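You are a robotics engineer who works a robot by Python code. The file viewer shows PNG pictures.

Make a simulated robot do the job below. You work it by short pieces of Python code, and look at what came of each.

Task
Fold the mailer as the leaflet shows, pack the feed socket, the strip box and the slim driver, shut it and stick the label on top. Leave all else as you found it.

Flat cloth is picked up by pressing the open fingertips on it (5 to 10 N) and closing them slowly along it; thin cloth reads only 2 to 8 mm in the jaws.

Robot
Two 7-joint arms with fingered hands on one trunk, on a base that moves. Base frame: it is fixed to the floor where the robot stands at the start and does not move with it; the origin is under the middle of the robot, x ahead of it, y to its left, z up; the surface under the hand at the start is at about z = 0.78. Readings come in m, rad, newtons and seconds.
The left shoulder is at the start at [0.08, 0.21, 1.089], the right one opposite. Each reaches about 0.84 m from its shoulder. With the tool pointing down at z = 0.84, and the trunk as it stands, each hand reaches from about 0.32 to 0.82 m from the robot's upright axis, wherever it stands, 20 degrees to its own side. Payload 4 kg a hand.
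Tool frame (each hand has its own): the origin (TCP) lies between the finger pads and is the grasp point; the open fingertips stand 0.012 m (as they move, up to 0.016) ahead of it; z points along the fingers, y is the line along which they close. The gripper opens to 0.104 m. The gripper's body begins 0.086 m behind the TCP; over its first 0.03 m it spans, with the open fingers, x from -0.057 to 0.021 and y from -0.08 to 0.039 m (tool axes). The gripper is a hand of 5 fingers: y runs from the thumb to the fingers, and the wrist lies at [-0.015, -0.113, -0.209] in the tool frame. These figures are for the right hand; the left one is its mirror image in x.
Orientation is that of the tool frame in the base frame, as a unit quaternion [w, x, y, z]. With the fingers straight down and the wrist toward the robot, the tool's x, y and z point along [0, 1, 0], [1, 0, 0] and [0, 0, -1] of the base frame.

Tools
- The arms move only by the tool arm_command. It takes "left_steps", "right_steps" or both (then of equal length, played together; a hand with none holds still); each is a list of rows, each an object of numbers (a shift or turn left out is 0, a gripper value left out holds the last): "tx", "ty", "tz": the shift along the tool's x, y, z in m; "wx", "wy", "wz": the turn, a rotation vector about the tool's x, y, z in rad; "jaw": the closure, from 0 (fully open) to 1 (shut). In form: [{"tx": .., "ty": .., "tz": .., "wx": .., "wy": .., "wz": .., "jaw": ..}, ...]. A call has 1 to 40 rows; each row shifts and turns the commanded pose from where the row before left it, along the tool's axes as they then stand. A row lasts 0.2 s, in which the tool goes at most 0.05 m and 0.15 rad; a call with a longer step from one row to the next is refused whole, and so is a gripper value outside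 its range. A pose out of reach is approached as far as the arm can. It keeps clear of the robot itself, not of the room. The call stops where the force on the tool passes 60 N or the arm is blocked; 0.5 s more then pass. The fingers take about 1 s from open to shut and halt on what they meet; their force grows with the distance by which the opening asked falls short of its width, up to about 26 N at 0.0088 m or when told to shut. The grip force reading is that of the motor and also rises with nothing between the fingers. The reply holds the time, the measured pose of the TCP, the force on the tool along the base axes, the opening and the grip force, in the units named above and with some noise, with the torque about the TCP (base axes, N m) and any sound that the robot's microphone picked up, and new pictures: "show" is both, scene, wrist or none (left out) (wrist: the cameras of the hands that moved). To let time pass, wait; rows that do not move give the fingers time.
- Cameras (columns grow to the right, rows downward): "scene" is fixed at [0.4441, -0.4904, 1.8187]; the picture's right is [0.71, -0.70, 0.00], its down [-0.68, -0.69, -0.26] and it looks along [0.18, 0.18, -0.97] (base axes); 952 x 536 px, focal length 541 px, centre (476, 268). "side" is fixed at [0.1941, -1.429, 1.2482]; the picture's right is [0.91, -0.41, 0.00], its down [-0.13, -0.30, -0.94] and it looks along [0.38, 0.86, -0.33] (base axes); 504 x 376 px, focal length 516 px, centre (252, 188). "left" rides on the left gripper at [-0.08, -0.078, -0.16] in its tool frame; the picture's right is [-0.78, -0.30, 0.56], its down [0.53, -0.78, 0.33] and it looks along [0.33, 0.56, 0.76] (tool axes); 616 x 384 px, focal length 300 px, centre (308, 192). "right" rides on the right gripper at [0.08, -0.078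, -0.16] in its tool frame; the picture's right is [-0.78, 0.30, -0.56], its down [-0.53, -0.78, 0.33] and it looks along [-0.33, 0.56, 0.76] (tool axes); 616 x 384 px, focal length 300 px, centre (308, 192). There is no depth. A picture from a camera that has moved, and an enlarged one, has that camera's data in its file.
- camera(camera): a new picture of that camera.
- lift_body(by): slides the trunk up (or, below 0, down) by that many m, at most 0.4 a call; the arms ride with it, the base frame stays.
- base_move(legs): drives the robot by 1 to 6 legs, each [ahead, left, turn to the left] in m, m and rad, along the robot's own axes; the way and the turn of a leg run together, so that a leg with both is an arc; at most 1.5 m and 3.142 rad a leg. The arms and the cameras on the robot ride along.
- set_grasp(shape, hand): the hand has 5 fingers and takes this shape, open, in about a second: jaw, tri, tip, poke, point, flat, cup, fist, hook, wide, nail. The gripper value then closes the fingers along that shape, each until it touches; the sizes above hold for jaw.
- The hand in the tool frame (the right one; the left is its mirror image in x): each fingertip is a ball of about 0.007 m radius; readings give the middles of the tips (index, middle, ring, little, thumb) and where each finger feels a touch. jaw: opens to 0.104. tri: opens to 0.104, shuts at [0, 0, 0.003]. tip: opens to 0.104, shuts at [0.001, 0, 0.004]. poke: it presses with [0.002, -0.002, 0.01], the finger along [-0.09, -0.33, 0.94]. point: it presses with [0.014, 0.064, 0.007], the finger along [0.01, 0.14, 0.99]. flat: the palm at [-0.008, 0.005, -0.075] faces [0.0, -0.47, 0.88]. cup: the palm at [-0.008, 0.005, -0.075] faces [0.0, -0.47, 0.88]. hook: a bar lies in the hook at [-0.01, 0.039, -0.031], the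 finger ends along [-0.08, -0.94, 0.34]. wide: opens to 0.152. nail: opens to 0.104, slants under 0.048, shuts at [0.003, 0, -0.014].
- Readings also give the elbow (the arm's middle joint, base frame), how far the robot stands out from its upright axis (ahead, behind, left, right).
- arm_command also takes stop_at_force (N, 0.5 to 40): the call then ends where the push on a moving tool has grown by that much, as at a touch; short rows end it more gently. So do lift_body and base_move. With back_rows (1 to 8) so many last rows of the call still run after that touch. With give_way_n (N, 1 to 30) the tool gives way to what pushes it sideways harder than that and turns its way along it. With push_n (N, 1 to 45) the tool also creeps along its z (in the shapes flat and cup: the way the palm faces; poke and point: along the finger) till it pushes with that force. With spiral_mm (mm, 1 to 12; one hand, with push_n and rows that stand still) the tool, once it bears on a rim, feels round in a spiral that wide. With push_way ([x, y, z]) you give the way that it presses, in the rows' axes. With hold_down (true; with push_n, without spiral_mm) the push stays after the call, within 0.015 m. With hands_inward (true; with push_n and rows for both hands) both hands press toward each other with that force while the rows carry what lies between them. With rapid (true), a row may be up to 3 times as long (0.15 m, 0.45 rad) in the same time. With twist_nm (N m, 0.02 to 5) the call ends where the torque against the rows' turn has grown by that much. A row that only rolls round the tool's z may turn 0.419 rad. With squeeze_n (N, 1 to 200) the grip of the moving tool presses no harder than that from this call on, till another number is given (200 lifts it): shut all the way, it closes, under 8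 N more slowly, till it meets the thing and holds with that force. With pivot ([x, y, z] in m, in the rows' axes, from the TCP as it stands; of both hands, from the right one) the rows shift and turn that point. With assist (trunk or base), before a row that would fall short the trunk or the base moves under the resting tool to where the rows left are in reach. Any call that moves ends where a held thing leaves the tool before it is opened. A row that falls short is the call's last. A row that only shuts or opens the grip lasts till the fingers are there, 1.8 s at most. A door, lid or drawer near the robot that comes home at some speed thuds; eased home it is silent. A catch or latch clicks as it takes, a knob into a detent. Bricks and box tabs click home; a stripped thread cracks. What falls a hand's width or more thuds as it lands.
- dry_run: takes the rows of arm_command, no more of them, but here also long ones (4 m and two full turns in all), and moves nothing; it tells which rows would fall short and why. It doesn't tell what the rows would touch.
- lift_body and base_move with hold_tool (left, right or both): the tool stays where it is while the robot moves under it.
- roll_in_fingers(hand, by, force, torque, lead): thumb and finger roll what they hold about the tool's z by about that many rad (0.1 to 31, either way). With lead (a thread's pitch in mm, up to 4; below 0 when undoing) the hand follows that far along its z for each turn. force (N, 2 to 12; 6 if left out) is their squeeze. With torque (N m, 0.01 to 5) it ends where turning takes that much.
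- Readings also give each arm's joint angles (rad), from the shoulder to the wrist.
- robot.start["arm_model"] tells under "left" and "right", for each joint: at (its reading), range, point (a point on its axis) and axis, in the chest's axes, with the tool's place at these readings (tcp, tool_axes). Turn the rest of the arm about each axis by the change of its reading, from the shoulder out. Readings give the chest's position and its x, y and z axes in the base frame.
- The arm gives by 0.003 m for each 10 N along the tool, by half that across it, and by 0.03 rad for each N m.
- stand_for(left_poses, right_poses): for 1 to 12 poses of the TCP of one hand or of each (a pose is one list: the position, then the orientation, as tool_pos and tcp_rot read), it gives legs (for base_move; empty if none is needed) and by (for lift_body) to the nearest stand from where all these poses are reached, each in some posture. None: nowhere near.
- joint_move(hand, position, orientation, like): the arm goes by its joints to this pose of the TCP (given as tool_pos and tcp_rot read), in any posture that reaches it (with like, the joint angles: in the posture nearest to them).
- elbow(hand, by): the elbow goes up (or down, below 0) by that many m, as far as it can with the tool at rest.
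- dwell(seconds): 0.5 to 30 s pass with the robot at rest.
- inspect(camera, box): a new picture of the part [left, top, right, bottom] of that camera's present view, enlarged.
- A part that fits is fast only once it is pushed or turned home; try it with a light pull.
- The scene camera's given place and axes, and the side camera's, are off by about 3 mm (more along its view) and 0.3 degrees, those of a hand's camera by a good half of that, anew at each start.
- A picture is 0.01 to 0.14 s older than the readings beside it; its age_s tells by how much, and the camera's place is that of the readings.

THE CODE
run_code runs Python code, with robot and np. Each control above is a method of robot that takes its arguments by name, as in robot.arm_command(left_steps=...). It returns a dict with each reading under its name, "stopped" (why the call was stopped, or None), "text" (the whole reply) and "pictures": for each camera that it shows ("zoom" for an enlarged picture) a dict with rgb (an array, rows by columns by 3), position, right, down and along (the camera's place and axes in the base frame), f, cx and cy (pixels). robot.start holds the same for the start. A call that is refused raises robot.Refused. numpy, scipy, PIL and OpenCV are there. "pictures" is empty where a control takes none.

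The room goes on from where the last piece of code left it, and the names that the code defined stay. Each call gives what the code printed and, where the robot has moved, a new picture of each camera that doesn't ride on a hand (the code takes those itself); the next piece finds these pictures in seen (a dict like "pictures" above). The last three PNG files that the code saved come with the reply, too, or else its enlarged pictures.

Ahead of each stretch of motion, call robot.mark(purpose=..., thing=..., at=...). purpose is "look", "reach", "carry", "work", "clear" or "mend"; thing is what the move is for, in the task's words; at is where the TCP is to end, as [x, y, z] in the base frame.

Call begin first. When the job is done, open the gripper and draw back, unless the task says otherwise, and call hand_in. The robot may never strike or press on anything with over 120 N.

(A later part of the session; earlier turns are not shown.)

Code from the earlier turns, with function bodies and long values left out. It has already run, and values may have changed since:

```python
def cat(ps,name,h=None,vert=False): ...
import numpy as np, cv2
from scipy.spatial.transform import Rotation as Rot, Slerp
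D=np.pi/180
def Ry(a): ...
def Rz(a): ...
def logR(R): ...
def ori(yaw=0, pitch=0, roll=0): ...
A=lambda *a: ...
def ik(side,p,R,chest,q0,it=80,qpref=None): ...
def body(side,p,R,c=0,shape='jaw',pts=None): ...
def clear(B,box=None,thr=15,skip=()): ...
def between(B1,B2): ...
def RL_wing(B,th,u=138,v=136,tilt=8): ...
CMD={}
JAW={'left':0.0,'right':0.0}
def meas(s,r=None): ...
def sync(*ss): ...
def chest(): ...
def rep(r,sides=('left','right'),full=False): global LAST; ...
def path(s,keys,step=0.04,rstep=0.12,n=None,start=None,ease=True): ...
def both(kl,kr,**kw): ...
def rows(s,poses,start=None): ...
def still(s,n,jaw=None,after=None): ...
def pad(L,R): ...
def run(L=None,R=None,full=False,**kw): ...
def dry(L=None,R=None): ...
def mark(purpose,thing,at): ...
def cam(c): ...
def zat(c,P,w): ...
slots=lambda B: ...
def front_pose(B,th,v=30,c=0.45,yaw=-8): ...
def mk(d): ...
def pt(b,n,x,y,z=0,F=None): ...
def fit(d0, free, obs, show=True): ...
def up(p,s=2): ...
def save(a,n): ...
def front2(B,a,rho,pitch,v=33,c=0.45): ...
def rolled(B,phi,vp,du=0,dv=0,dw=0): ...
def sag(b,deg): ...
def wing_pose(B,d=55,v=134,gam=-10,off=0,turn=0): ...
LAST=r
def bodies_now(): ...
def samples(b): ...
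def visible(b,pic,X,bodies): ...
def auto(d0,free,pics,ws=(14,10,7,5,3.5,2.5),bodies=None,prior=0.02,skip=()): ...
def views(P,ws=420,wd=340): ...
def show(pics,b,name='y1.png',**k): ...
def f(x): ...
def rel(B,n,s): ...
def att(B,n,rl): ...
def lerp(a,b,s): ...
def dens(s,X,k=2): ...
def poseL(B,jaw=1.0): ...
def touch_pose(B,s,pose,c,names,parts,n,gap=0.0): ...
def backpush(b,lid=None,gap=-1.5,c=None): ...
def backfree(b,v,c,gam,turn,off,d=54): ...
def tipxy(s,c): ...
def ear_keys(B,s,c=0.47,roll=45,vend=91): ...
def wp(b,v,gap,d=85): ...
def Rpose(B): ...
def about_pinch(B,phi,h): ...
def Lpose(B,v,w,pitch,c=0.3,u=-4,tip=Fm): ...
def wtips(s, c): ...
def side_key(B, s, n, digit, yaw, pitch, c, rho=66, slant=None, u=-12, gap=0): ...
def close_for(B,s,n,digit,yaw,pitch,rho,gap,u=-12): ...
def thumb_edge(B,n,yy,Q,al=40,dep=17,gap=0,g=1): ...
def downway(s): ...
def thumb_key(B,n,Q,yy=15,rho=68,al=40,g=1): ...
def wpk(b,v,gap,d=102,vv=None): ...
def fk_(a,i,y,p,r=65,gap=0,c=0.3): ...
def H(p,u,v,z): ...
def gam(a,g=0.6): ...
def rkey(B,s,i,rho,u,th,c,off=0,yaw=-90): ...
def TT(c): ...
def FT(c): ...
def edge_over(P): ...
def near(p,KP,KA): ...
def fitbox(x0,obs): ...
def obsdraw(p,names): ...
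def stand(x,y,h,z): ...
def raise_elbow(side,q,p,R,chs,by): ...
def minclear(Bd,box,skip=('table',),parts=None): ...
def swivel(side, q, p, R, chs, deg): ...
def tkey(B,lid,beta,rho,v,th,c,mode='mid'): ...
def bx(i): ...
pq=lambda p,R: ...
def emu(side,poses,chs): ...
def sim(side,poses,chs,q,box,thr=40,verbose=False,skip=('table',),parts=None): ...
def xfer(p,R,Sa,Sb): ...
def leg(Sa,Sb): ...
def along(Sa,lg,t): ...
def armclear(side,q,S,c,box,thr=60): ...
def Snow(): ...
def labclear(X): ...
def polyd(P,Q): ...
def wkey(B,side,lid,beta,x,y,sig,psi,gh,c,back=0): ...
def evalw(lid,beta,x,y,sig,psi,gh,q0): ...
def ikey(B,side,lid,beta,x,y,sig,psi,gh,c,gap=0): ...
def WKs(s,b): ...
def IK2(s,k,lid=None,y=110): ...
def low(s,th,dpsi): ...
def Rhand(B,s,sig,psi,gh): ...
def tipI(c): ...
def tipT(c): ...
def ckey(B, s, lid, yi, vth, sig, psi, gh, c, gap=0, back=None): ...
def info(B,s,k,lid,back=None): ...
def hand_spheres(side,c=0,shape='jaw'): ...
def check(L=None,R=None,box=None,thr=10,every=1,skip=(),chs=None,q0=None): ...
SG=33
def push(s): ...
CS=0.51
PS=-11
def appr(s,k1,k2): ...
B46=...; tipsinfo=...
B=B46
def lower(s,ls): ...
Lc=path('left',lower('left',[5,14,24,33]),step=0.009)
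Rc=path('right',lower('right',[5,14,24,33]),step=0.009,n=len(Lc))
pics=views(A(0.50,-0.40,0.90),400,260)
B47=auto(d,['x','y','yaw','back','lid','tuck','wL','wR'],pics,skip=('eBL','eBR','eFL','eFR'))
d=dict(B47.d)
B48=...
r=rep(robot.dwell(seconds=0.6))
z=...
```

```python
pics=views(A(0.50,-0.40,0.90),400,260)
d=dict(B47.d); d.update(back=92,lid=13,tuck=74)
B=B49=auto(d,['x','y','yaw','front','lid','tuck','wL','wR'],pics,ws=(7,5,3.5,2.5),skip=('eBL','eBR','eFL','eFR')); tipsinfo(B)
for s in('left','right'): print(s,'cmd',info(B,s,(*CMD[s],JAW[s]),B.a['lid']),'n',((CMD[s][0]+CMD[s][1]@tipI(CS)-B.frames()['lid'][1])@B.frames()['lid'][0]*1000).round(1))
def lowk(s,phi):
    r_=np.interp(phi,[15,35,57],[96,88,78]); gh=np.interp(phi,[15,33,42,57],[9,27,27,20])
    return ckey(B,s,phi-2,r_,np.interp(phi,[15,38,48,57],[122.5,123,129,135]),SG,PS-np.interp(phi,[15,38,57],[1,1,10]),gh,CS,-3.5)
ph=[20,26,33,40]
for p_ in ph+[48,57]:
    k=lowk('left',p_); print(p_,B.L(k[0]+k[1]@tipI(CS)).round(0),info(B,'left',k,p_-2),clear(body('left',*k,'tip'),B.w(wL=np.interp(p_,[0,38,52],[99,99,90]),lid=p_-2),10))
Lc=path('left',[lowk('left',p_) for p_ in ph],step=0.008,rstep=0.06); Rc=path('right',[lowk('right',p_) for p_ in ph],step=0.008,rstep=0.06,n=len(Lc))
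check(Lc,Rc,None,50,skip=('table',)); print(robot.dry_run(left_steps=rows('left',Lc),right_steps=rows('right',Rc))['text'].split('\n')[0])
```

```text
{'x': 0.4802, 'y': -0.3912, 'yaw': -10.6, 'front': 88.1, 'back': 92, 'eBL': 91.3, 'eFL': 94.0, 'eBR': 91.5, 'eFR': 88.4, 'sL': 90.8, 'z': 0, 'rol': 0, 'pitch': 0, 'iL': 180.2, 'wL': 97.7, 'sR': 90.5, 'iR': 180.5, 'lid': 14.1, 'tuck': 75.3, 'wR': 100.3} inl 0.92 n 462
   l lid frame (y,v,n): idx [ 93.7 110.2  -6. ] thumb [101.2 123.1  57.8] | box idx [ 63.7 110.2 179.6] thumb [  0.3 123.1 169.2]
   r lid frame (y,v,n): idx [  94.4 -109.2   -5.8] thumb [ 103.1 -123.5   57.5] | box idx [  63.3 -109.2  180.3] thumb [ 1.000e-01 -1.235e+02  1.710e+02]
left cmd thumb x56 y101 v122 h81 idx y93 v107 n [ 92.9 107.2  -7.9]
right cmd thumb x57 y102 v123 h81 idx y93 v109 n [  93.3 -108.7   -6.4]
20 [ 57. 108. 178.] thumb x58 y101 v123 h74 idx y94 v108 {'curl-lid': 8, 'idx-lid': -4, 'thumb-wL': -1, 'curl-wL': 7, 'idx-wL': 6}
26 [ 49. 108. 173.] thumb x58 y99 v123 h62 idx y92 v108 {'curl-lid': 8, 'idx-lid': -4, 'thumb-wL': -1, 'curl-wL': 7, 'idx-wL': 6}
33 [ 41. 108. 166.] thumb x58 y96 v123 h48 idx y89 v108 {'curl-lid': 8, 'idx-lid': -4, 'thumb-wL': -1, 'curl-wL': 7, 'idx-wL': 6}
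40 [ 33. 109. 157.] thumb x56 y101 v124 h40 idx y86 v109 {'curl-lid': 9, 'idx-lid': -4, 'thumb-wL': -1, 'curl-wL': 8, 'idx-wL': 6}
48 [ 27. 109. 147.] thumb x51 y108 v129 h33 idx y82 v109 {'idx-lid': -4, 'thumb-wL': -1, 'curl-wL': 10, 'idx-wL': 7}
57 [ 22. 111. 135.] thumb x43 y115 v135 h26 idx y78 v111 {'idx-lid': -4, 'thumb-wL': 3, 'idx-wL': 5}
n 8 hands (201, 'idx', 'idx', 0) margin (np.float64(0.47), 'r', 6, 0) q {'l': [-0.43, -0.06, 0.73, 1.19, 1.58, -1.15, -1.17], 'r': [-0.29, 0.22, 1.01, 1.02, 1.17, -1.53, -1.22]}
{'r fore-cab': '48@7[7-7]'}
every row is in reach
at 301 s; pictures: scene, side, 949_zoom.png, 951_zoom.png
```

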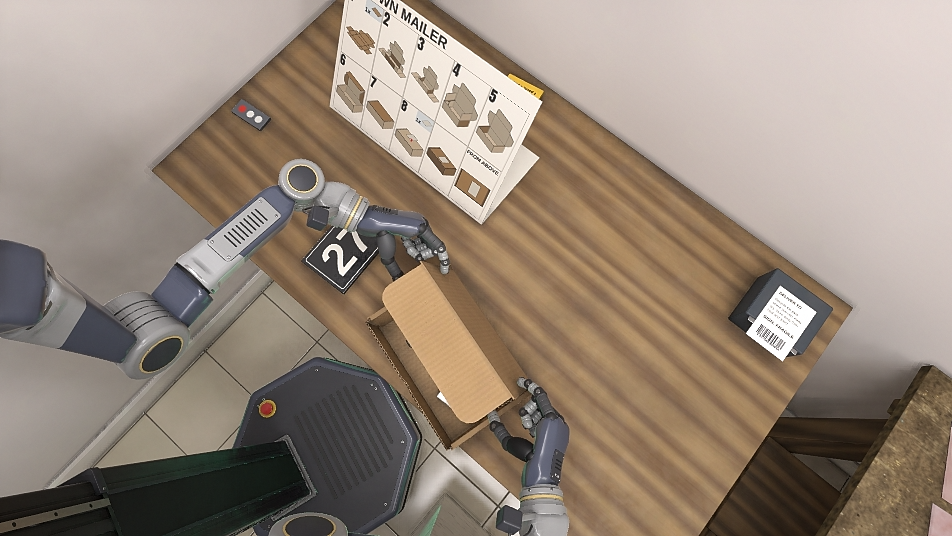

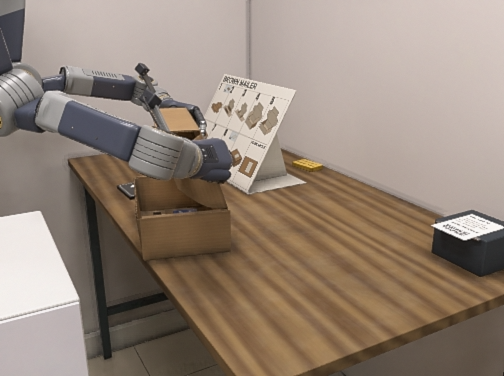

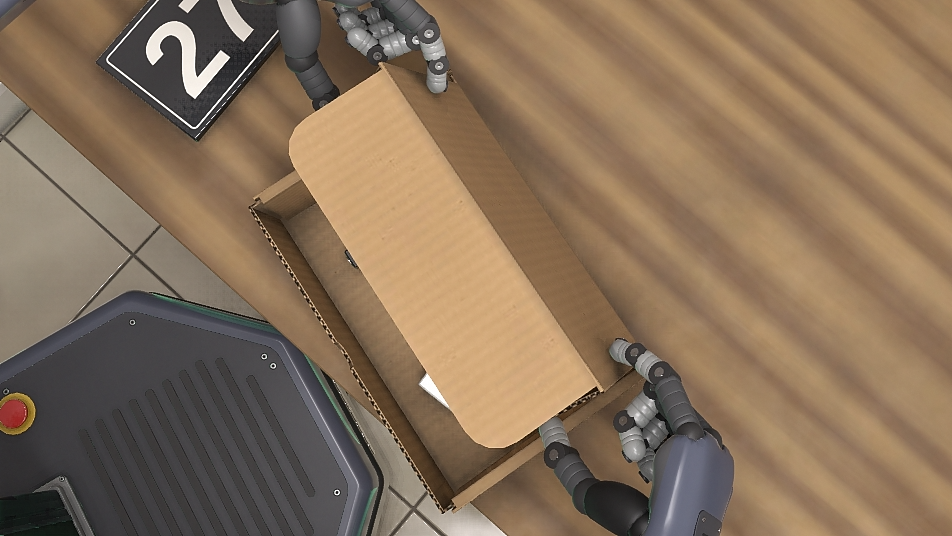

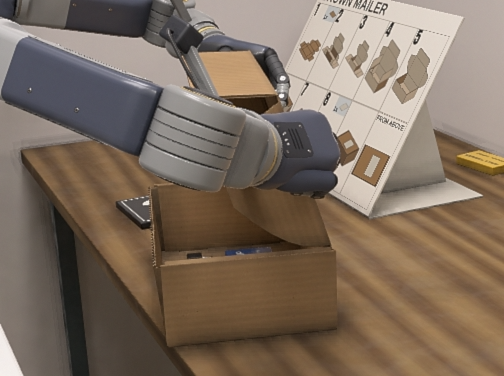

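```python
def lowk(s,phi):
    r_=np.interp(phi,[16,35,57],[92,84,78]); gh=np.interp(phi,[16,33,42,57],[9,27,27,20])
    return ckey(B,s,phi-2,r_,np.interp(phi,[15,38,48,57],[122,123,129,135]),SG,PS-np.interp(phi,[15,38,57],[1,1,10]),gh,CS,-3.0)
ph=[21,27,33]
Lc=path('left',[lowk('left',p_) for p_ in ph],step=0.008,rstep=0.06); Rc=path('right',[lowk('right',p_) for p_ in ph],step=0.008,rstep=0.06,n=len(Lc))
mark('work','mailer lid',Rc[-1][0])
r=run(Lc,Rc)
pics=views(A(0.48,-0.40,0.88),400,240)
d=dict(B.d); d.update(lid=29)
B50=auto(d,['x','y','yaw','lid','tuck','wL','wR'],pics,skip=('eBL','eBR','eFL','eFR')); show(pics,B50,'y1.png'); tipsinfo(B50)
```

```text
t 303.1 stopped None ["left joints allow a turn about the tool's z of: [1.92, -2.967]", "right joints allow a turn about the tool's z of: [3.84, -1.047]"]
  l [ 0.5151 -0.2763  0.9333] dev [-1.1  1.3  0.3] [-0.2 -0.1  0.3] F [0.0, 0.3, 2.6] w 0.0516 g 0.1 el [ 0.16 -0.08  1.09] {'left_touch': [[-0.0006, 0.0284, 0.0045], None, None, None, [-0.0046, -0.0355, 0.0105]]}
  r [ 0.4719 -0.5116  0.9345] dev [-0.8 -1.5  1.5] [-0.2 -0.3  0.1] F [-0.2, -0.4, 1.6] w 0.0508 g 0.0 el [ 0.15 -0.47  1.1 ] {'right_touch': [[0.0012, 0.0274, 0.005], None, None, None, [0.0032, -0.0356, 0.0112]]}
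{'x': 0.4778, 'y': -0.3903, 'yaw': -10.3, 'front': 88.1, 'back': 92, 'eBL': 91.3, 'eFL': 94.0, 'eBR': 91.5, 'eFR': 88.4, 'sL': 90.8, 'z': 0, 'rol': 0, 'pitch': 0, 'iL': 180.2, 'wL': 97.7, 'sR': 90.5, 'iR': 180.5, 'lid': 29.7, 'tuck': 76.8, 'wR': 98.5} inl 0.95 n 400
   l lid frame (y,v,n): idx [ 84.5 109.2  -7.5] thumb [ 90.3 122.8  57.8] | box idx [ 45.9 109.2 163.8] thumb [-12.7 122.8 134.4]
   r lid frame (y,v,n): idx [  86.  -109.7   -6.6] thumb [  90.4 -125.5   57.2] | box idx [  44.4 -109.7  164.6] thumb [ -12.2 -125.5  134.8]
at 303 s; pictures: scene, side, y1.png
```

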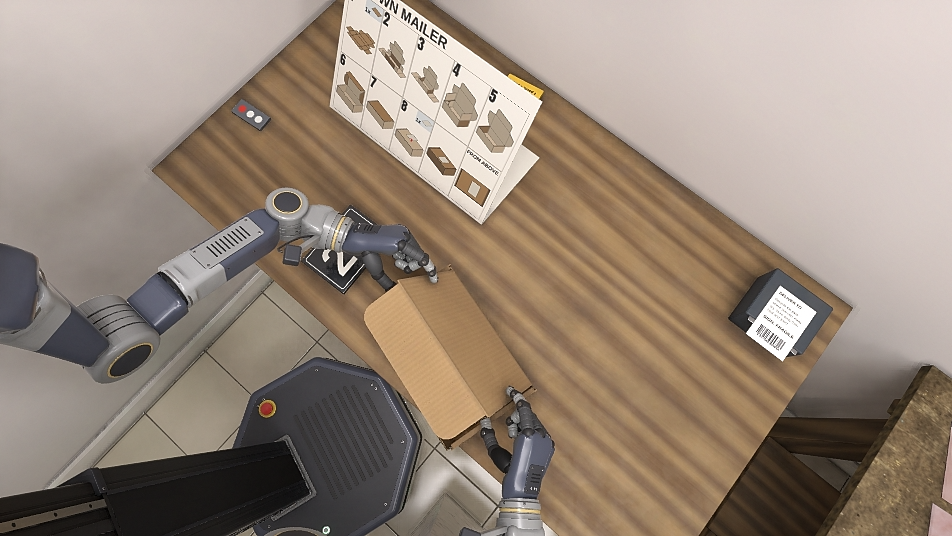

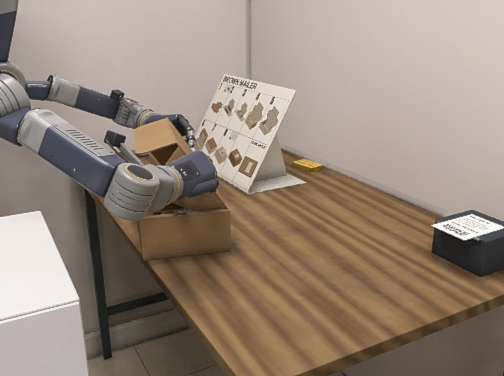

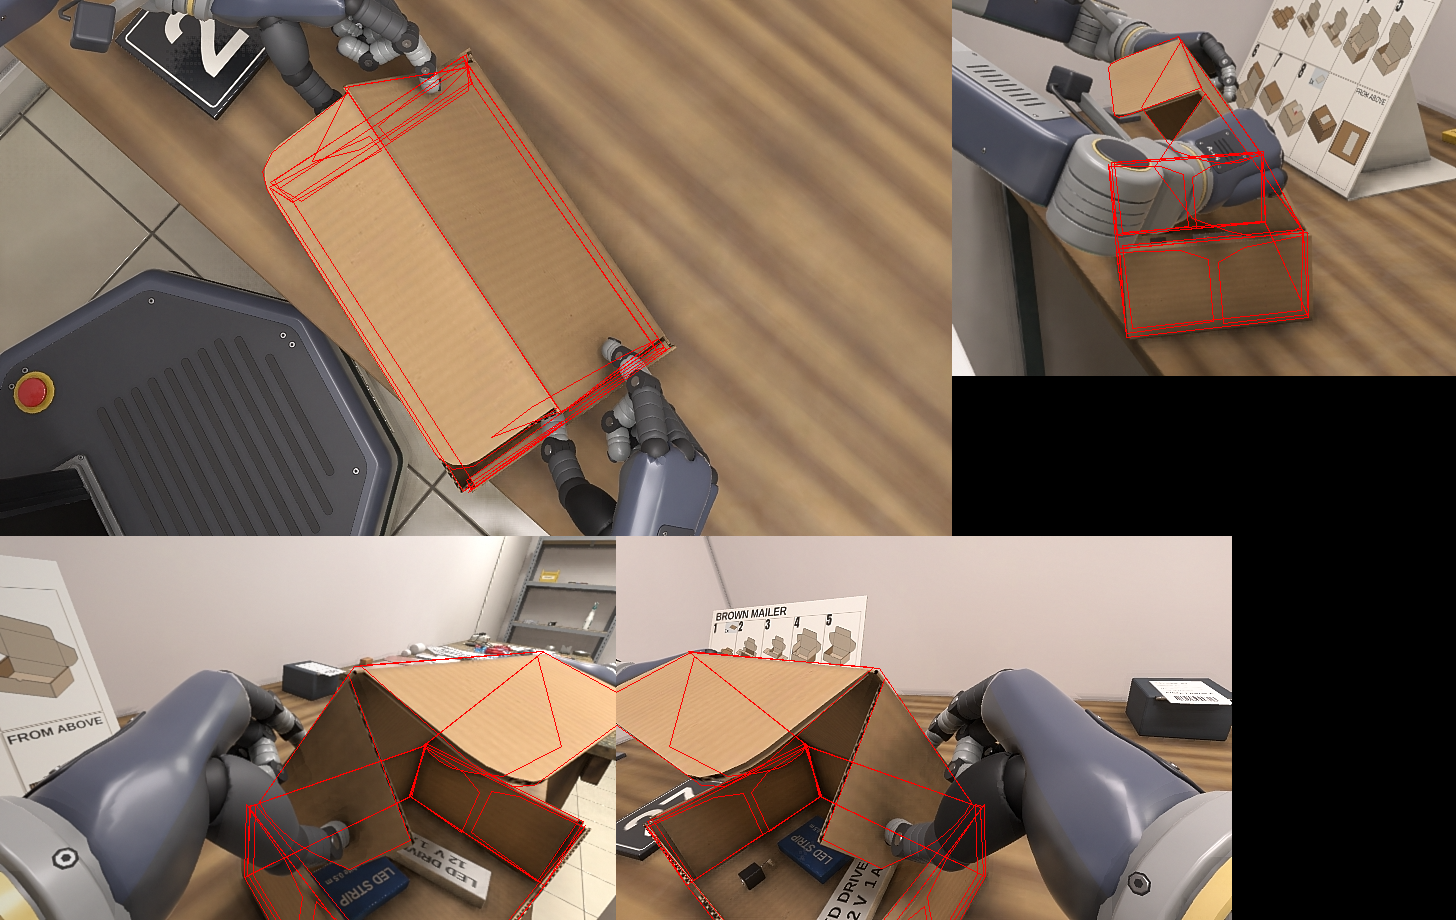

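```python
B=B50
print('robot axis in box',B.L(A(0.0611,-0.268,0.78)).round(0))
def pkey(s,phi,r_,vth,psi,gh,c=None,gap=-3.0,sg=None): return ckey(B,s,phi-2,r_,vth,sg or SG,psi,gh,CS if c is None else c,gap)
def tk(B,phi,beta,rho,v,R,c,fing,gap=0):
    b=B.w(lid=phi-(B.a['back']-90),tuck=beta); Rf,o=b.frames()['tuck']; P=o+Rf@A(rho,v,-(2.5+8+gap))/1000
    return (P-R@(tipT(c) if fing=='t' else tipI(c)),R,c)
qR=np.array(LAST['right_joint angles']); qL=np.array(LAST['left_joint angles'])
kL=pkey('left',66,78,137,-22,10); qL2,e,ptsL=ik('left',kL[0],kL[1],chest(),qL); BL=body('left',*kL,'tip',ptsL); print('L',qL2.round(2),round(e,4),clear(BL,B.w(lid=64,wL=90,wR=90,tuck=107),15))
for name,R,c,fg,v in [('thumb y0 p35',B.R@ori(0,35),0.0,'t',75),('thumb y15 p35',B.R@ori(15,35),0.1,'t',55),('thumb y10 p40 roll20',B.R@ori(10,40,20),0.1,'t',70),
    ('idx y25 p40',B.R@ori(25,40),0.65,'i',75),('idx y25 p35 roll25',B.R@ori(25,35,25),0.65,'i',75),('idx y15 p35 roll35',B.R@ori(15,35,35),0.65,'i',75),('idx y30 p25 roll30',B.R@ori(30,25,30),0.65,'i',75)]:
    ks=[(B.W(-10,-150,190),Rhand(B,'right',40,0,25),0.5),(B.W(-90,-60,235),R,c),tk(B,52,75,60,v,R,c,fg,12),tk(B,52,108,56,v,R,c,fg),tk(B,66,106,54,v,R,c,fg)]
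    P=path('right',ks,step=0.03,rstep=0.12); print(name)
    q=sim('right',P,chest(),qR,None)
    k=ks[-1]; _,_,pts=ik('right',k[0],k[1],chest(),q); BR=body('right',*k,'tip',pts)
    print('   wrist',((pts[5]-chest()[1])@chest()[0]).round(2),between(BL,BR),clear(BR,B.w(lid=64,wL=90,wR=90,tuck=106),12),clear(body('right',*ks[-2],'tip'),B.w(lid=50,wL=90,wR=90,tuck=108),12))
    print('   ',robot.dry_run(right_steps=rows('right',P))['text'].split('\n')[0][:200])
```

```text
robot axis in box [-432.   46.   -2.]
L [-0.35  0.09  0.83  1.14  1.15 -1.4  -0.89] 0.0 {'idx-lid': -3, 'thumb-wL': 5, 'idx-wL': 5}
thumb y0 p35
  n 20 err 0.0002 margin 0.21 (13, 2) q [ 0.8  -0.68 -1.01  1.36  0.49  0.41 -0.99] el [-0.03 -0.33  1.16] []
   wrist [ 0.17  0.03 -0.36] (42, 'idx', 'idx') {'thumb-front': 9, 'curl-lid': -1, 'thumb-tuck': 0, 'curl-tuck': 3} {'curl-lid': -2, 'thumb-tuck': 0, 'curl-tuck': -2}
    every row is in reach
thumb y15 p35
  n 19 err 0.0002 margin 0.39 (12, 2) q [ 0.37 -0.47 -0.79  1.48  0.76  0.2  -1.05] el [-0.04 -0.42  1.13] []
   wrist [ 0.18 -0.04 -0.36] (39, 'idx', 'idx') {'thumb-front': 9, 'curl-lid': -5, 'thumb-tuck': 0, 'curl-tuck': -1} {'curl-lid': -4, 'thumb-tuck': 0, 'curl-tuck': -4}
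    every row is in reach
thumb y10 p40 roll20
  n 16 err 0.0002 margin 0.3 (10, 2) q [ 0.88 -0.73 -0.69  1.4   2.04 -0.52 -2.38] el [-0.02 -0.31  1.18] []
   wrist [ 0.18 -0.05 -0.39] (53, 'idx', 'idx') {'thumb-front': 9, 'curl-lid': -10, 'thumb-tuck': 0, 'curl-tuck': -5} {'curl-lid': -5, 'thumb-tuck': 0, 'curl-tuck': -7}
    right hand would fall short: row 12 (row 12: the arm would meet the robot's body; short by 0.009 m and 0.0 rad; another posture of the arm reaches the last pose; with assist the robot looks for a plac
idx y25 p40
  n 19 err 0.0002 margin 0.31 (18, 7) q [ 0.69 -0.68 -0.52  1.31  2.   -0.68 -2.69] el [-0.04 -0.33  1.17] []
   wrist [ 0.13 -0.08 -0.43] (60, 'thumb', 'idx') {'idx-front': 9, 'idx-tuck': 0} {'idx-tuck': 1}
    every row is in reach
idx y25 p35 roll25
  n 17 err 0.0002 margin 0.48 (8, 2) q [ 0.31 -0.52 -0.45  1.36  2.06 -0.51 -2.06] el [-0.06 -0.41  1.14] []
   wrist [ 0.16 -0.11 -0.42] (61, 'thumb', 'idx') {'idx-front': 9, 'curl-tuck': 3, 'idx-tuck': 0} {'curl-tuck': 6, 'idx-tuck': 1}
    every row is in reach
idx y15 p35 roll35
  n 17 err 0.0002 margin 0.37 (11, 2) q [ 0.58 -0.63 -0.52  1.3   2.1  -0.61 -2.07] el [-0.05 -0.36  1.16] []
   wrist [ 0.14 -0.09 -0.43] (61, 'thumb', 'idx') {'idx-front': 9, 'curl-tuck': 12, 'idx-tuck': 0} {'curl-tuck': 12, 'idx-tuck': 1}
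    every row is in reach
idx y30 p25 roll30
  n 17 err 0.0002 margin 0.54 (0, 6) q [-0.7  -0.38  0.08  1.46  1.83 -0.23 -1.33] el [-0.03 -0.55  1.12] []
   wrist [ 0.2  -0.13 -0.39] (60, 'thumb', 'idx') {'idx-front': 9, 'palm-lid': 3, 'curl-lid': -4, 'idx-lid': 5, 'palm-tuck': -3, 'curl-tuck': -10, 'idx-tuck': -5} {'curl-lid': 7, 'palm-tuck': 5, 'curl-tuck': -7, 'idx-tuck': 1}
    every row is in reach
at 303 s; pictures: scene, side
```

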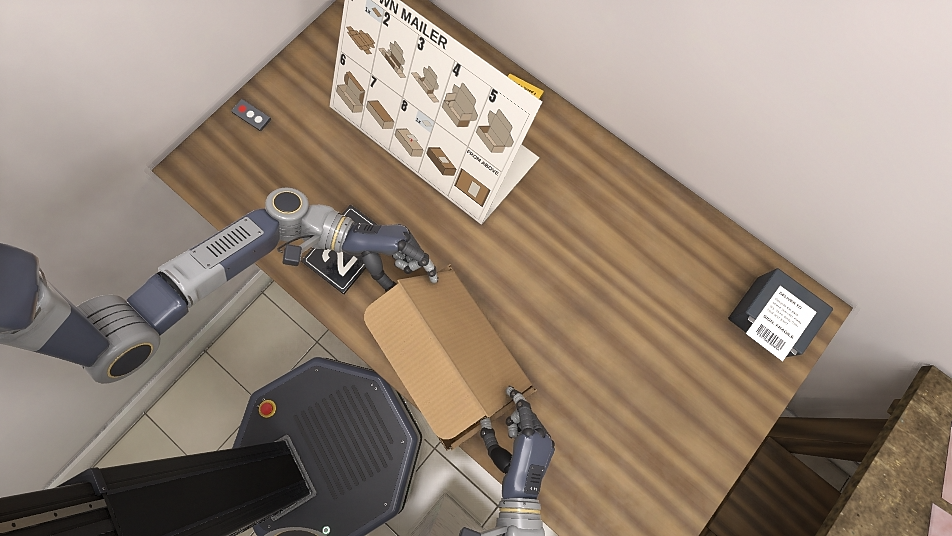

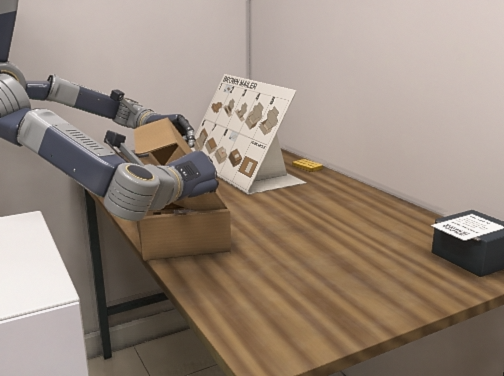

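```python
res=[]
bF=B.w(lid=64,wL=90,wR=90,tuck=106)
for yw in(10,20,30,40):
  for pt_ in(30,36,42,48):
    for rl in(25,35,45,55):
        R=B.R@ori(yw,pt_,rl); k=tk(B,66,106,54,72,R,0.7,'i')
        C,rr,nn=body('right',*k,'tip'); dd=bF.dist(C,rr); dm=np.min([dd[n] for n in('tuck','lid','front')],0); nn=np.array(nn)
        oth=dm[nn!='idx'].min(); idx=dm[nn=='idx'][2:].min()
        wr=B.L(k[0]+R@A(-0.015,-0.113,-0.209))
        rot=np.linalg.norm(logR(CMD['right'][1].T@R))/D
        if oth>9 and idx>2.5: res.append((round(float(np.hypot(wr[0]+432,wr[1]-46))),yw,pt_,rl,round(oth),round(idx),wr.round(0).tolist(),round(rot)))
for x in sorted(res,reverse=True)[:14]: print(x)
```

```text
(162, 20, 42, 25, 10, 3, [-303.0, -51.0, 160.0], 31)
(154, 20, 48, 35, 10, 4, [-310.0, -47.0, 130.0], 30)
(149, 20, 48, 25, 14, 5, [-312.0, -43.0, 136.0], 34)
(139, 10, 36, 25, 16, 3, [-311.0, -21.0, 182.0], 36)
(136, 10, 42, 45, 10, 3, [-318.0, -28.0, 142.0], 35)
(131, 10, 42, 35, 16, 4, [-319.0, -21.0, 151.0], 36)
(125, 10, 42, 25, 19, 4, [-321.0, -12.0, 160.0], 39)
(121, 10, 48, 55, 10, 4, [-326.0, -13.0, 116.0], 41)
(120, 10, 48, 45, 12, 5, [-327.0, -11.0, 124.0], 39)
(117, 10, 48, 35, 17, 5, [-327.0, -7.0, 130.0], 40)
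(114, 10, 48, 25, 21, 6, [-328.0, -2.0, 136.0], 43)
at 303 s; pictures: none, as the robot has not moved
```

```python
RT=B.R@ori(20,41,24); CT=0.7; VT=72
def kA(s,phi): return pkey(s,phi,np.interp(phi,[33,52],[85,80]),np.interp(phi,[33,39,47,52],[123,124,131,136]),PS-np.interp(phi,[33,39,52],[1,1,10]),np.interp(phi,[33,42,52],[27,25,18]))
Ld=path('left',[kA('left',p_) for p_ in(39,45,51)],step=0.008,rstep=0.06,ease=False); Rd=path('right',[kA('right',p_) for p_ in(39,45,51)],step=0.008,rstep=0.06,n=len(Ld),ease=False)
e=Rd[-1]; bm=B.w(lid=49,wL=90,wR=90,tuck=75)
Rmid=Slerp([0,1],Rot.from_matrix([e[1],RT]))
keys=[(e[0]+B.R@A(0,-0.022,0.03),e[1],0.58),(B.W(-35,-140,215),Rmid(0.35).as_matrix(),CT),(B.W(-95,-40,222),Rmid(0.8).as_matrix(),CT),tk(B,51,75,58,VT-15,RT,CT,'i',26),tk(B,51,75,58,VT,RT,CT,'i',7)]
Re=path('right',keys,step=0.035,rstep=0.12,start=e)
check(Ld+[Ld[-1]]*len(Re),Rd+Re,lambda i: B.w(lid=min(49,31+18*(i+1)/len(Ld)),wL=92,wR=92,tuck=75),14)
check(Ld+[Ld[-1]]*len(Re),Rd+Re,None,70,skip=('table',))
print(len(Ld),len(Re),robot.dry_run(left_steps=rows('left',Ld+[Ld[-1]]*len(Re)),right_steps=rows('right',Rd+Re))['text'].split('\n')[0])
print(info(B,'left',Ld[-1],49))
```

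```text
n 17 hands (92, 'thumb', 'idx', 16) margin (np.float64(0.3), 'r', 6, 5) q {'l': [-0.37, 0.04, 0.8, 1.17, 1.29, -1.33, -1.0], 'r': [0.43, -0.77, -0.47, 1.58, 2.1, -0.55, -2.22]}
{'l curl-lid': '8@0[0-16]', 'l idx-lid': '-5@2[0-16]', 'l thumb-wL': '-7@0[0-16]', 'l curl-wL': '7@0[0-16]', 'l idx-wL': '5@1[0-16]', 'r curl-lid': '9@0[0-4]', 'r idx-lid': '-5@1[0-5]', 'r thumb-wR': '-7@0[0-4]', 'r curl-wR': '8@0[0-4]', 'r idx-wR': '5@0[0-5]', 'r idx-tuck': '8@16[16-16]'}
n 17 hands (92, 'thumb', 'idx', 16) margin (np.float64(0.3), 'r', 6, 5) q {'l': [-0.37, 0.04, 0.8, 1.17, 1.29, -1.33, -1.0], 'r': [0.43, -0.77, -0.47, 1.58, 2.1, -0.55, -2.22]}
{'r fore-cab': '50@0[0-4]', 'r wrist-cab': '69@0[0-0]'}
5 12 every row is in reach
thumb x45 y114 v135 h35 idx y80 v111
at 303 s; pictures: scene, side
```

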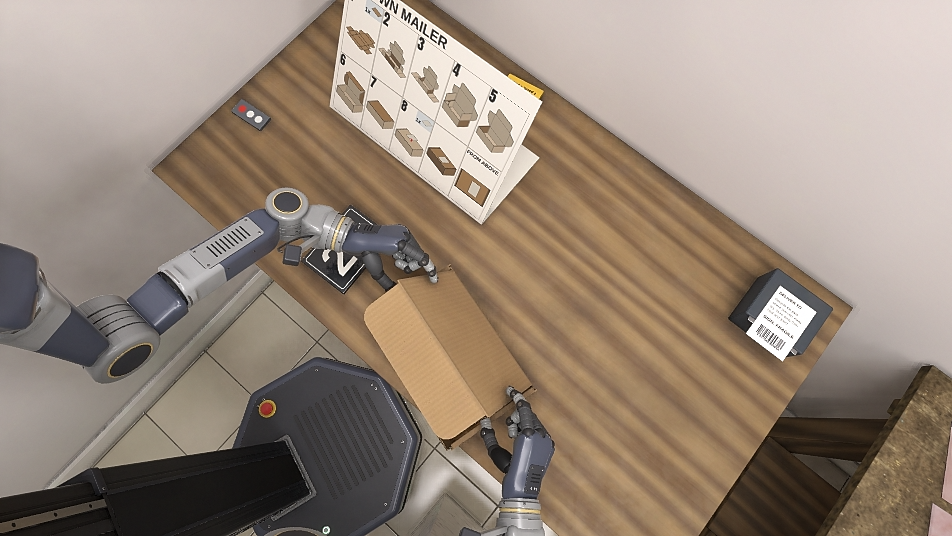

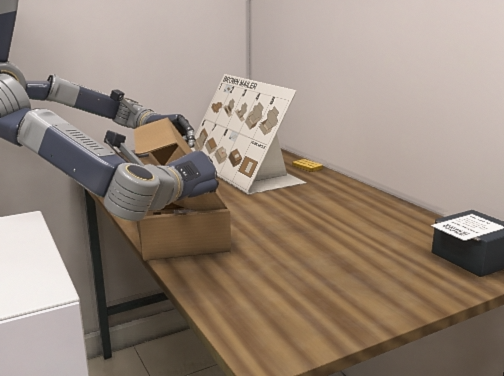

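```python
mark('work','mailer lid',Rd[-1][0])
r=run(Ld,Rd)
if not r['stopped']:
    Re=path('right',keys[:-1]+[tk(B,51,75,58,VT,RT,CT,'i',14)],step=0.035,rstep=0.12)
    mark('reach','mailer tuck flap',Re[-1][0])
    r=run(None,Re,full=True)
pics=views(A(0.47,-0.39,0.87),380,220)
d=dict(B.d); d.update(lid=46,wL=90,wR=90)
B51=auto(d,['x','y','yaw','front','lid','tuck','wL','wR'],pics,skip=('eBL','eBR','eFL','eFR')); show(pics,B51,'y1.png'); tipsinfo(B51)
```

```text
t 304.6 stopped None ["left joints allow a turn about the tool's z of: [1.396, -4.014]", "right joints allow a turn about the tool's z of: [3.491, -0.698]"]
  l [ 0.4976 -0.2665  0.9188] dev [ 0.1 -0.4  0.1] [-0.1 -0.1  0.2] F [1.3, -2.1, 1.1] w 0.0506 g 0.1 el [ 0.18 -0.09  1.09] {'left_touch': [[0.0013, 0.028, 0.0068], None, None, None, None]}
  r [ 0.4517 -0.5142  0.9191] dev [-0.9 -0.7  0.4] [ 0.2 -0.2  0.2] F [1.7, 0.5, 2.8] w 0.0512 g 0.1 el [ 0.17 -0.48  1.1 ] {'right_touch': [[-0.0005, 0.0288, 0.0073], None, None, None, None]}
t 307.5 stopped None ["right joints allow a turn about the tool's z of: [0.0, -3.491]"]
  l [ 0.4967 -0.2648  0.9189] dev [-0.8  1.3  0.2] [-0.1 -0.2  0.3] F [0.6, 0.0, 2.6] w 0.0504 g 0.1 el [ 0.18 -0.09  1.09] {'left_touch': [[0.0021, 0.0277, 0.0066], None, None, None, None]}
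    q [-0.37, 0.03, 0.791, 1.189, 1.307, -1.323, -1.002] tips [[0.0005, 0.0333, 0.005], [0.0093, -0.0036, -0.0469], [0.0243, -0.0067, -0.0551], [0.0372, -0.0076, -0.0623], [-0.0001, -0.0333, 0.0037]] T [-0.05, -0.03, 0.01]
  r [ 0.3623 -0.2994  0.9513] dev [-1.2 -0.8 -0.4] [-0.   0.1  0.2] F [-0.7, 0.3, 0.3] w 0.03 g 0.0 el [-0.1  -0.36  1.19] {}
    q [0.41, -0.798, -0.452, 1.607, 2.098, -0.557, -2.22] tips [[0.0007, 0.0231, 0.0039], [-0.0088, -0.0048, -0.0469], [-0.0252, -0.0066, -0.0545], [-0.0368, -0.0084, -0.0613], [-0.0003, -0.0241, 0.0022]] T [-0.01, 0.0, -0.02]
{'x': 0.4688, 'y': -0.3885, 'yaw': -9.4, 'front': 87.9, 'back': 92, 'eBL': 91.3, 'eFL': 94.0, 'eBR': 91.5, 'eFR': 88.4, 'sL': 90.8, 'z': 0, 'rol': 0, 'pitch': 0, 'iL': 180.2, 'wL': 87.9, 'sR': 90.5, 'iR': 180.5, 'lid': 44.0, 'tuck': 75.3, 'wR': 96.4} inl 0.91 n 355
   l lid frame (y,v,n): idx [ 72.5 111.   -6.7] thumb [101.7 135.5  48. ] | box idx [ 36.4 111.  143.1] thumb [-22.5 135.5 124.1]
   r lid frame (y,v,n): idx [195.9  73.   60.9] thumb [204.4  71.4 107.4] | box idx [-99.3  73.  180.2] thumb [-137.7   71.4  152.7]
at 307 s; pictures: scene, side, y1.png
```

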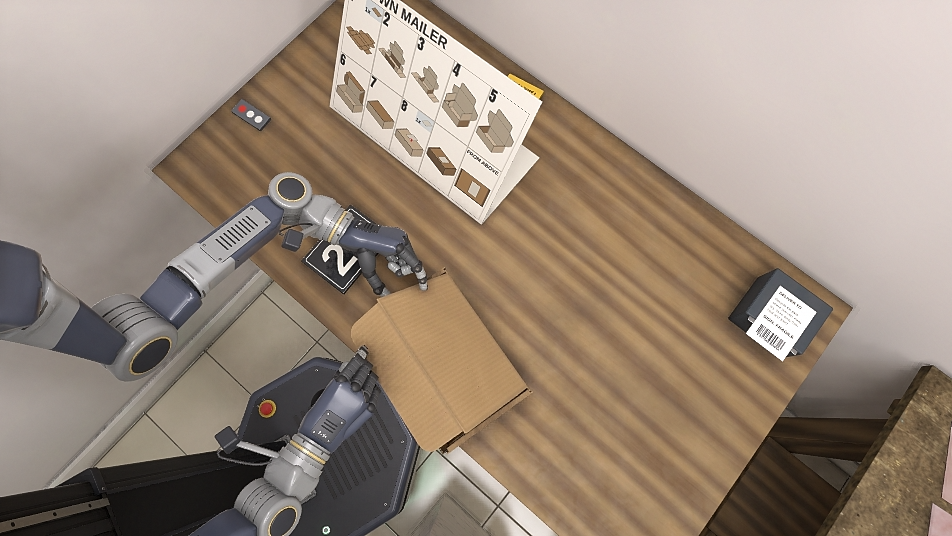

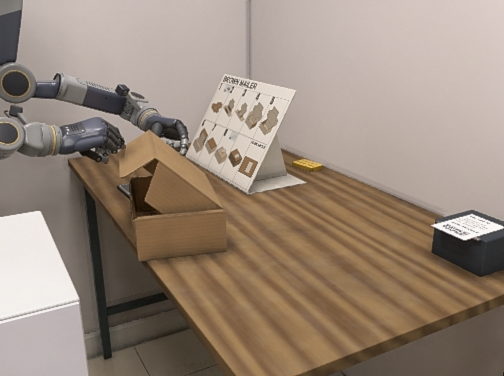

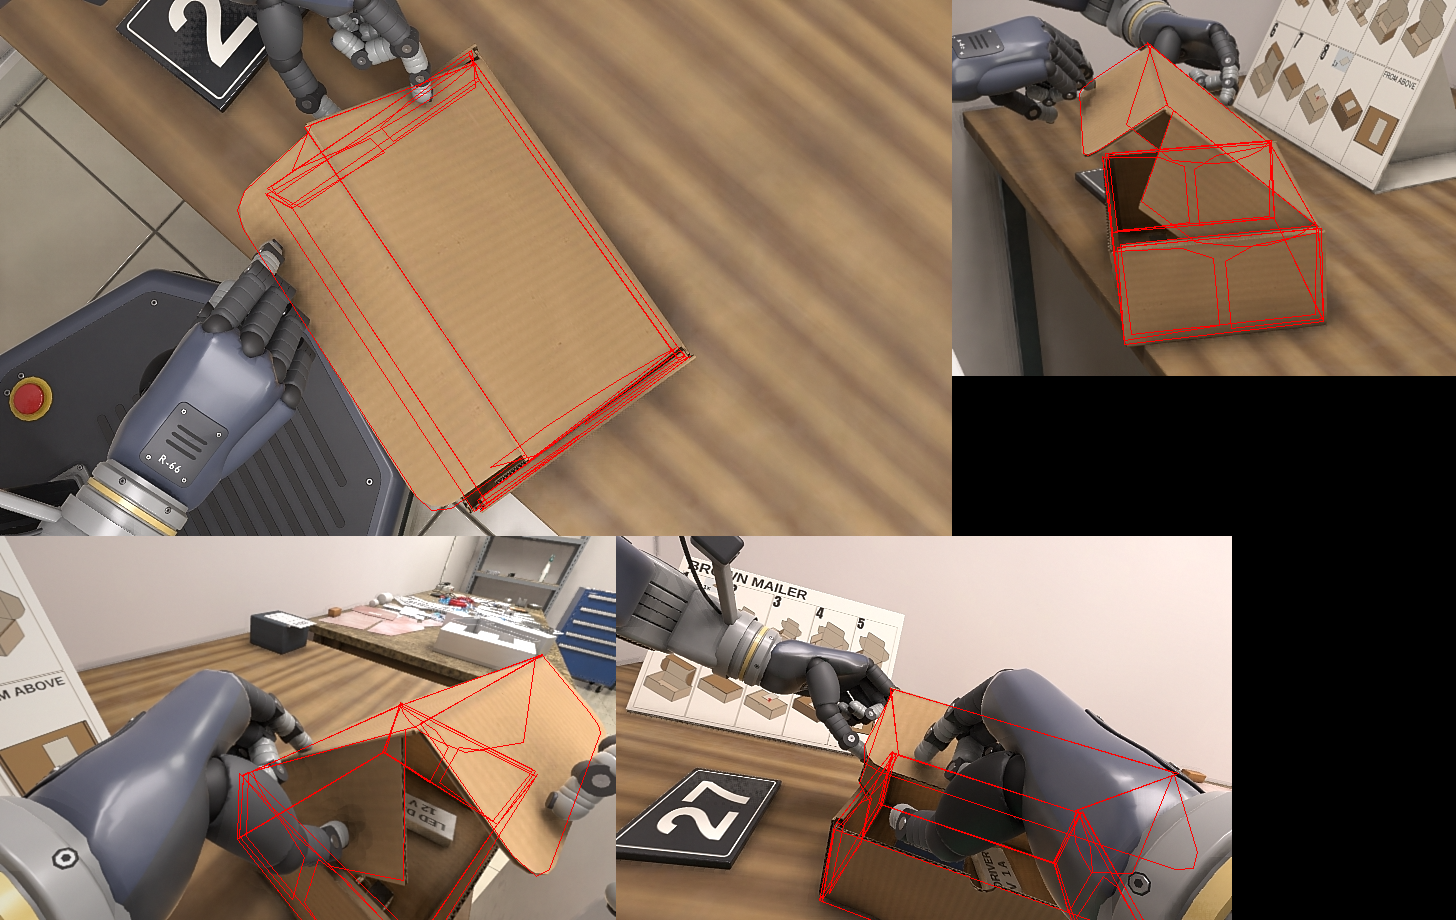

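```python
B=B51; VT=82; RT=CMD['right'][1]
print('L cmd',info(B,'left',(*CMD['left'],JAW['left']),44),((CMD['left'][0]+CMD['left'][1]@tipI(CS)-B.frames()['lid'][1])@B.frames()['lid'][0]*1000).round(1))
seq=[(47,78),(48.5,90),(50,102),(51,113)]
KL=[pkey('left',p_,73,136,-22-(p_-46)*0.4,18-(p_-46)*0.6) for p_,b_ in seq]
KR=[tk(B,p_,b_,57,VT,RT,CT,'i') for p_,b_ in seq]
Rf_=path('right',KR,step=0.008); Lf_=path('left',KL,step=0.008,n=len(Rf_))
print(info(B,'left',KL[-1],49),[B.L(k[0]+k[1]@tipI(CT)).round(0) for k in KR])
check(Lf_[-1:],Rf_[-1:],B.w(lid=49,tuck=110,wL=90),12)
t=robot.dry_run(left_steps=rows('left',Lf_),right_steps=rows('right',Rf_))['text'].split('\n')[0]; print(t)
if t.startswith('every'):
    mark('work','mailer tuck flap',Rf_[-1][0])
    r=run(Lf_,Rf_)
    pics=views(A(0.47,-0.39,0.87),380,200)
    d=dict(B.d); d.update(lid=50,tuck=104,x=B.d['x']+0.003)
    B52=auto(d,['x','y','yaw','front','lid','tuck','wL','wR'],pics,skip=('eBL','eBR','eFL','eFR')); show(pics,B52,'y1.png'); tipsinfo(B52)
```

```text
L cmd thumb x47 y101 v135 h35 idx y73 v111 [ 72.7 110.6  -7.1]
thumb x42 y109 v136 h35 idx y73 v108 [array([-92.,  82., 179.]), array([-88.,  82., 164.]), array([-82.,  82., 151.]), array([-73.,  82., 142.])]
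n 1 hands (58, 'thumb', 'idx', 0) margin (np.float64(0.48), 'r', 2, 0) q {'l': [-0.35, 0.08, 0.8, 1.16, 1.19, -1.39, -0.94], 'r': [0.55, -0.67, -0.54, 1.41, 2.12, -0.59, -2.27]}
{'l idx-lid': '-4@0[0-0]', 'l thumb-wL': '3@0[0-0]', 'l idx-wL': '7@0[0-0]', 'r curl-tuck': '10@0[0-0]', 'r idx-tuck': '-2@0[0-0]'}
every row is in reach
t 309.6 stopped None ["left joints allow a turn about the tool's z of: [1.222, -3.665]", "right joints allow a turn about the tool's z of: [0.0, -3.491]"]
  l [ 0.4913 -0.2637  0.9166] dev [-1.2  2.3  0.4] [ 0.  -0.2  0.1] F [1.3, 0.1, 0.6] w 0.0505 g 0.1 el [ 0.19 -0.1   1.09] {'left_touch': [[0.0011, 0.028, 0.007], None, None, None, None]}
  r [ 0.3874 -0.2949  0.9145] dev [-2.4 -0.7  0.4] [-0.   0.1  0.3] F [-2.2, 1.0, 1.6] w 0.0309 g 0.0 el [-0.07 -0.37  1.16] {'right_touch': [[-0.0055, 0.0214, 0.0115], None, None, None, None]}
{'x': 0.4696, 'y': -0.3887, 'yaw': -9.8, 'front': 88.7, 'back': 92, 'eBL': 91.3, 'eFL': 94.0, 'eBR': 91.5, 'eFR': 88.4, 'sL': 90.8, 'z': 0, 'rol': 0, 'pitch': 0, 'iL': 180.2, 'wL': 88.4, 'sR': 90.5, 'iR': 180.5, 'lid': 50.4, 'tuck': 106.0, 'wR': 97.6} inl 0.96 n 331
   l lid frame (y,v,n): idx [ 76.7 110.7  -6.9] thumb [112.3 137.3  41. ] | box idx [ 27.3 110.7 140.2] thumb [-30.1 137.3 123.9]
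   r lid frame (y,v,n): idx [162.3  80.1  55.8] thumb [174.7  79.2  99.2] | box idx [-78.7  80.1 142.8] thumb [-115.    79.2  115.9]
at 310 s; pictures: scene, side, y1.png
```

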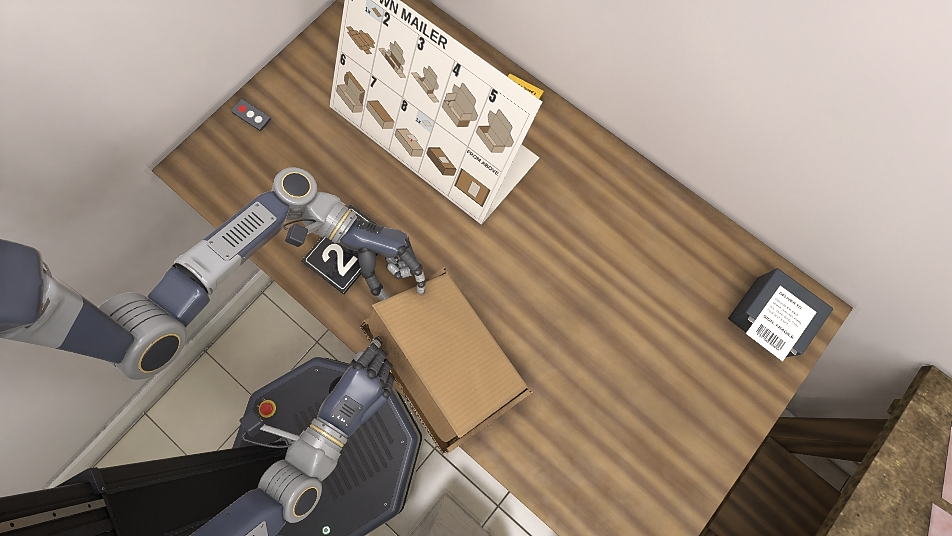

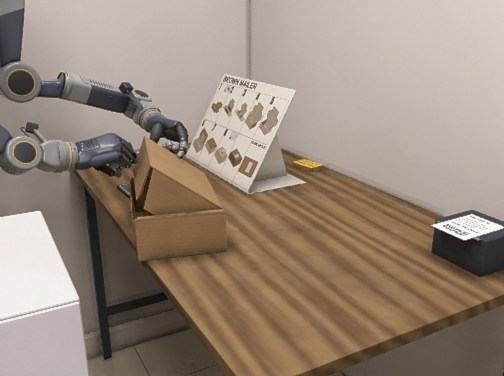

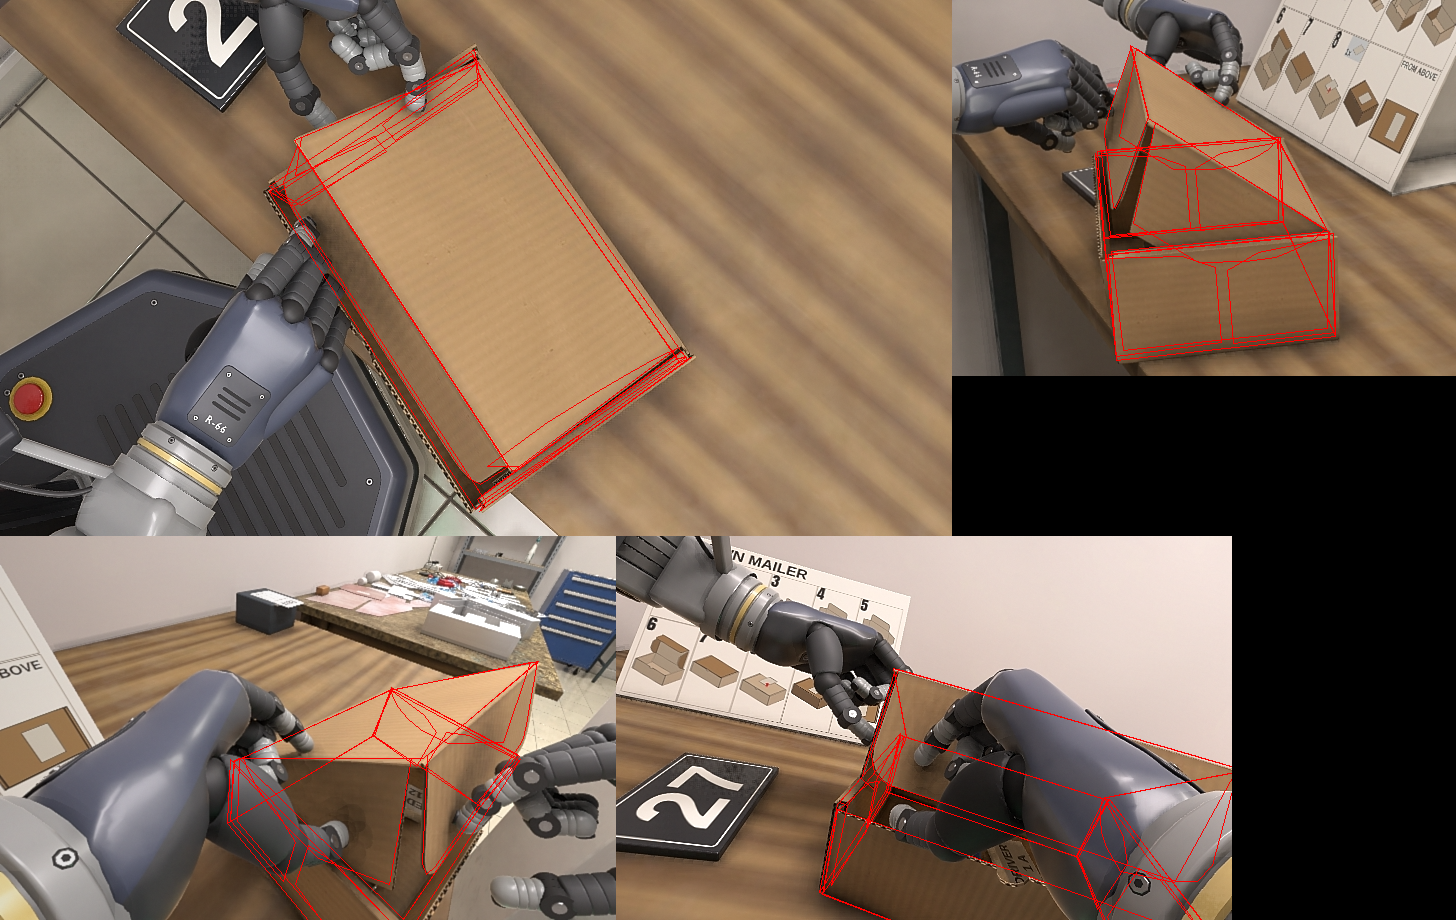

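```python
B=B52; hg=B.frames()['lid'][1]; phi0=B.a['lid']+B.a['back']-90
def arcR(th,push,up_=0):
    p,R=CMD['right']; t=tipI(CT); tip=p+R@t; Rf=B.frames()['tuck'][0]; tip=tip+Rf@A(-up_,0,push)/1000
    return (hg+B.R@Ry(-th)@B.R.T@(tip-hg)-R@t,R,CT)
def arcL(th,dgh,dpsi=0,dr=0,p0=None):
    p,R=p0 or CMD['left']; t=tipI(CS); tip=p+R@t+B.frames()['lid'][0]@A(dr,0,0)/1000; R2=B.R@Ry(-dgh)@Rz(dpsi)@B.R.T@R
    return (hg+B.R@Ry(-th)@B.R.T@(tip-hg)-R2@t,R2,CS)
KR=[arcR(3.5,2),arcR(7,2.5,0.5),arcR(10.5,2.5,1),arcR(14,2,2)]; KL=[arcL(t_,-t_*0.5) for t_ in(3.5,7,10.5,14)]
Rg=path('right',KR,step=0.006); Lg=path('left',KL,step=0.006,n=len(Rg))
check(Lg[-1:],Rg[-1:],B.w(lid=B.a['lid']+14,tuck=108,wL=90),12)
t=robot.dry_run(left_steps=rows('left',Lg),right_steps=rows('right',Rg))['text'].split('\n')[0]; print(t,len(Rg))
if t.startswith('every'):
    mark('work','mailer lid and tuck flap',Rg[-1][0])
    r=run(Lg,Rg)
    pics=views(A(0.47,-0.39,0.86),360,180)
    d=dict(B.d); d.update(lid=B.a['lid']+14,tuck=107)
    B53=auto(d,['x','y','yaw','front','lid','tuck'],pics,skip=('eBL','eBR','eFL','eFR')); show(pics,None,'y1.png'); tipsinfo(B53)
```

```text
n 1 hands (53, 'thumb', 'idx', 0) margin (np.float64(0.55), 'r', 2, 0) q {'l': [-0.33, 0.1, 0.8, 1.13, 1.12, -1.42, -0.85], 'r': [0.6, -0.61, -0.54, 1.23, 2.22, -0.68, -2.39]}
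{'l idx-lid': '-3@0[0-0]', 'l thumb-wL': '3@0[0-0]', 'l idx-wL': '8@0[0-0]', 'r idx-front': '11@0[0-0]', 'r idx-lid': '9@0[0-0]', 'r curl-tuck': '4@0[0-0]', 'r idx-tuck': '-5@0[0-0]'}
every row is in reach 8
t 311.7 stopped None ["left joints allow a turn about the tool's z of: [1.047, -3.316]", "right joints allow a turn about the tool's z of: [0.0, -3.316]"]
  l [ 0.4808 -0.2629  0.9063] dev [-0.7  1.2  1.3] [ 0.  -0.2 -0.2] F [2.5, -0.4, 3.5] w 0.0525 g 0.0 el [ 0.19 -0.1   1.09] {'left_touch': [[0.0048, 0.0352, 0.0112], None, None, None, None]}
  r [ 0.3807 -0.2937  0.8757] dev [-2.9 -0.5 -0.2] [-0.1 -0.   0.2] F [-1.2, 1.1, 0.3] w 0.0312 g 0.0 el [-0.05 -0.37  1.15] {'right_touch': [[-0.0058, 0.0292, 0.0039], None, None, None, None]}
{'x': 0.4694, 'y': -0.3885, 'yaw': -9.6, 'front': 88.8, 'back': 92, 'eBL': 91.3, 'eFL': 94.0, 'eBR': 91.5, 'eFR': 88.4, 'sL': 90.8, 'z': 0, 'rol': 0, 'pitch': 0, 'iL': 180.2, 'wL': 88.4, 'sR': 90.5, 'iR': 180.5, 'lid': 62.1, 'tuck': 113.5, 'wR': 97.6} inl 0.93 n 317
   l lid frame (y,v,n): idx [ 74.  109.   -6.7] thumb [125.1 136.4  28. ] | box idx [ 20.2 109.  126.3] thumb [-40.8 136.4 117.4]
   r lid frame (y,v,n): idx [156.4  81.2  59.1] thumb [179.9  79.5  99.4] | box idx [-82.6  81.2 103.1] thumb [-121.3   79.5   77.1]
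at 312 s; pictures: scene, side, y1.png
```

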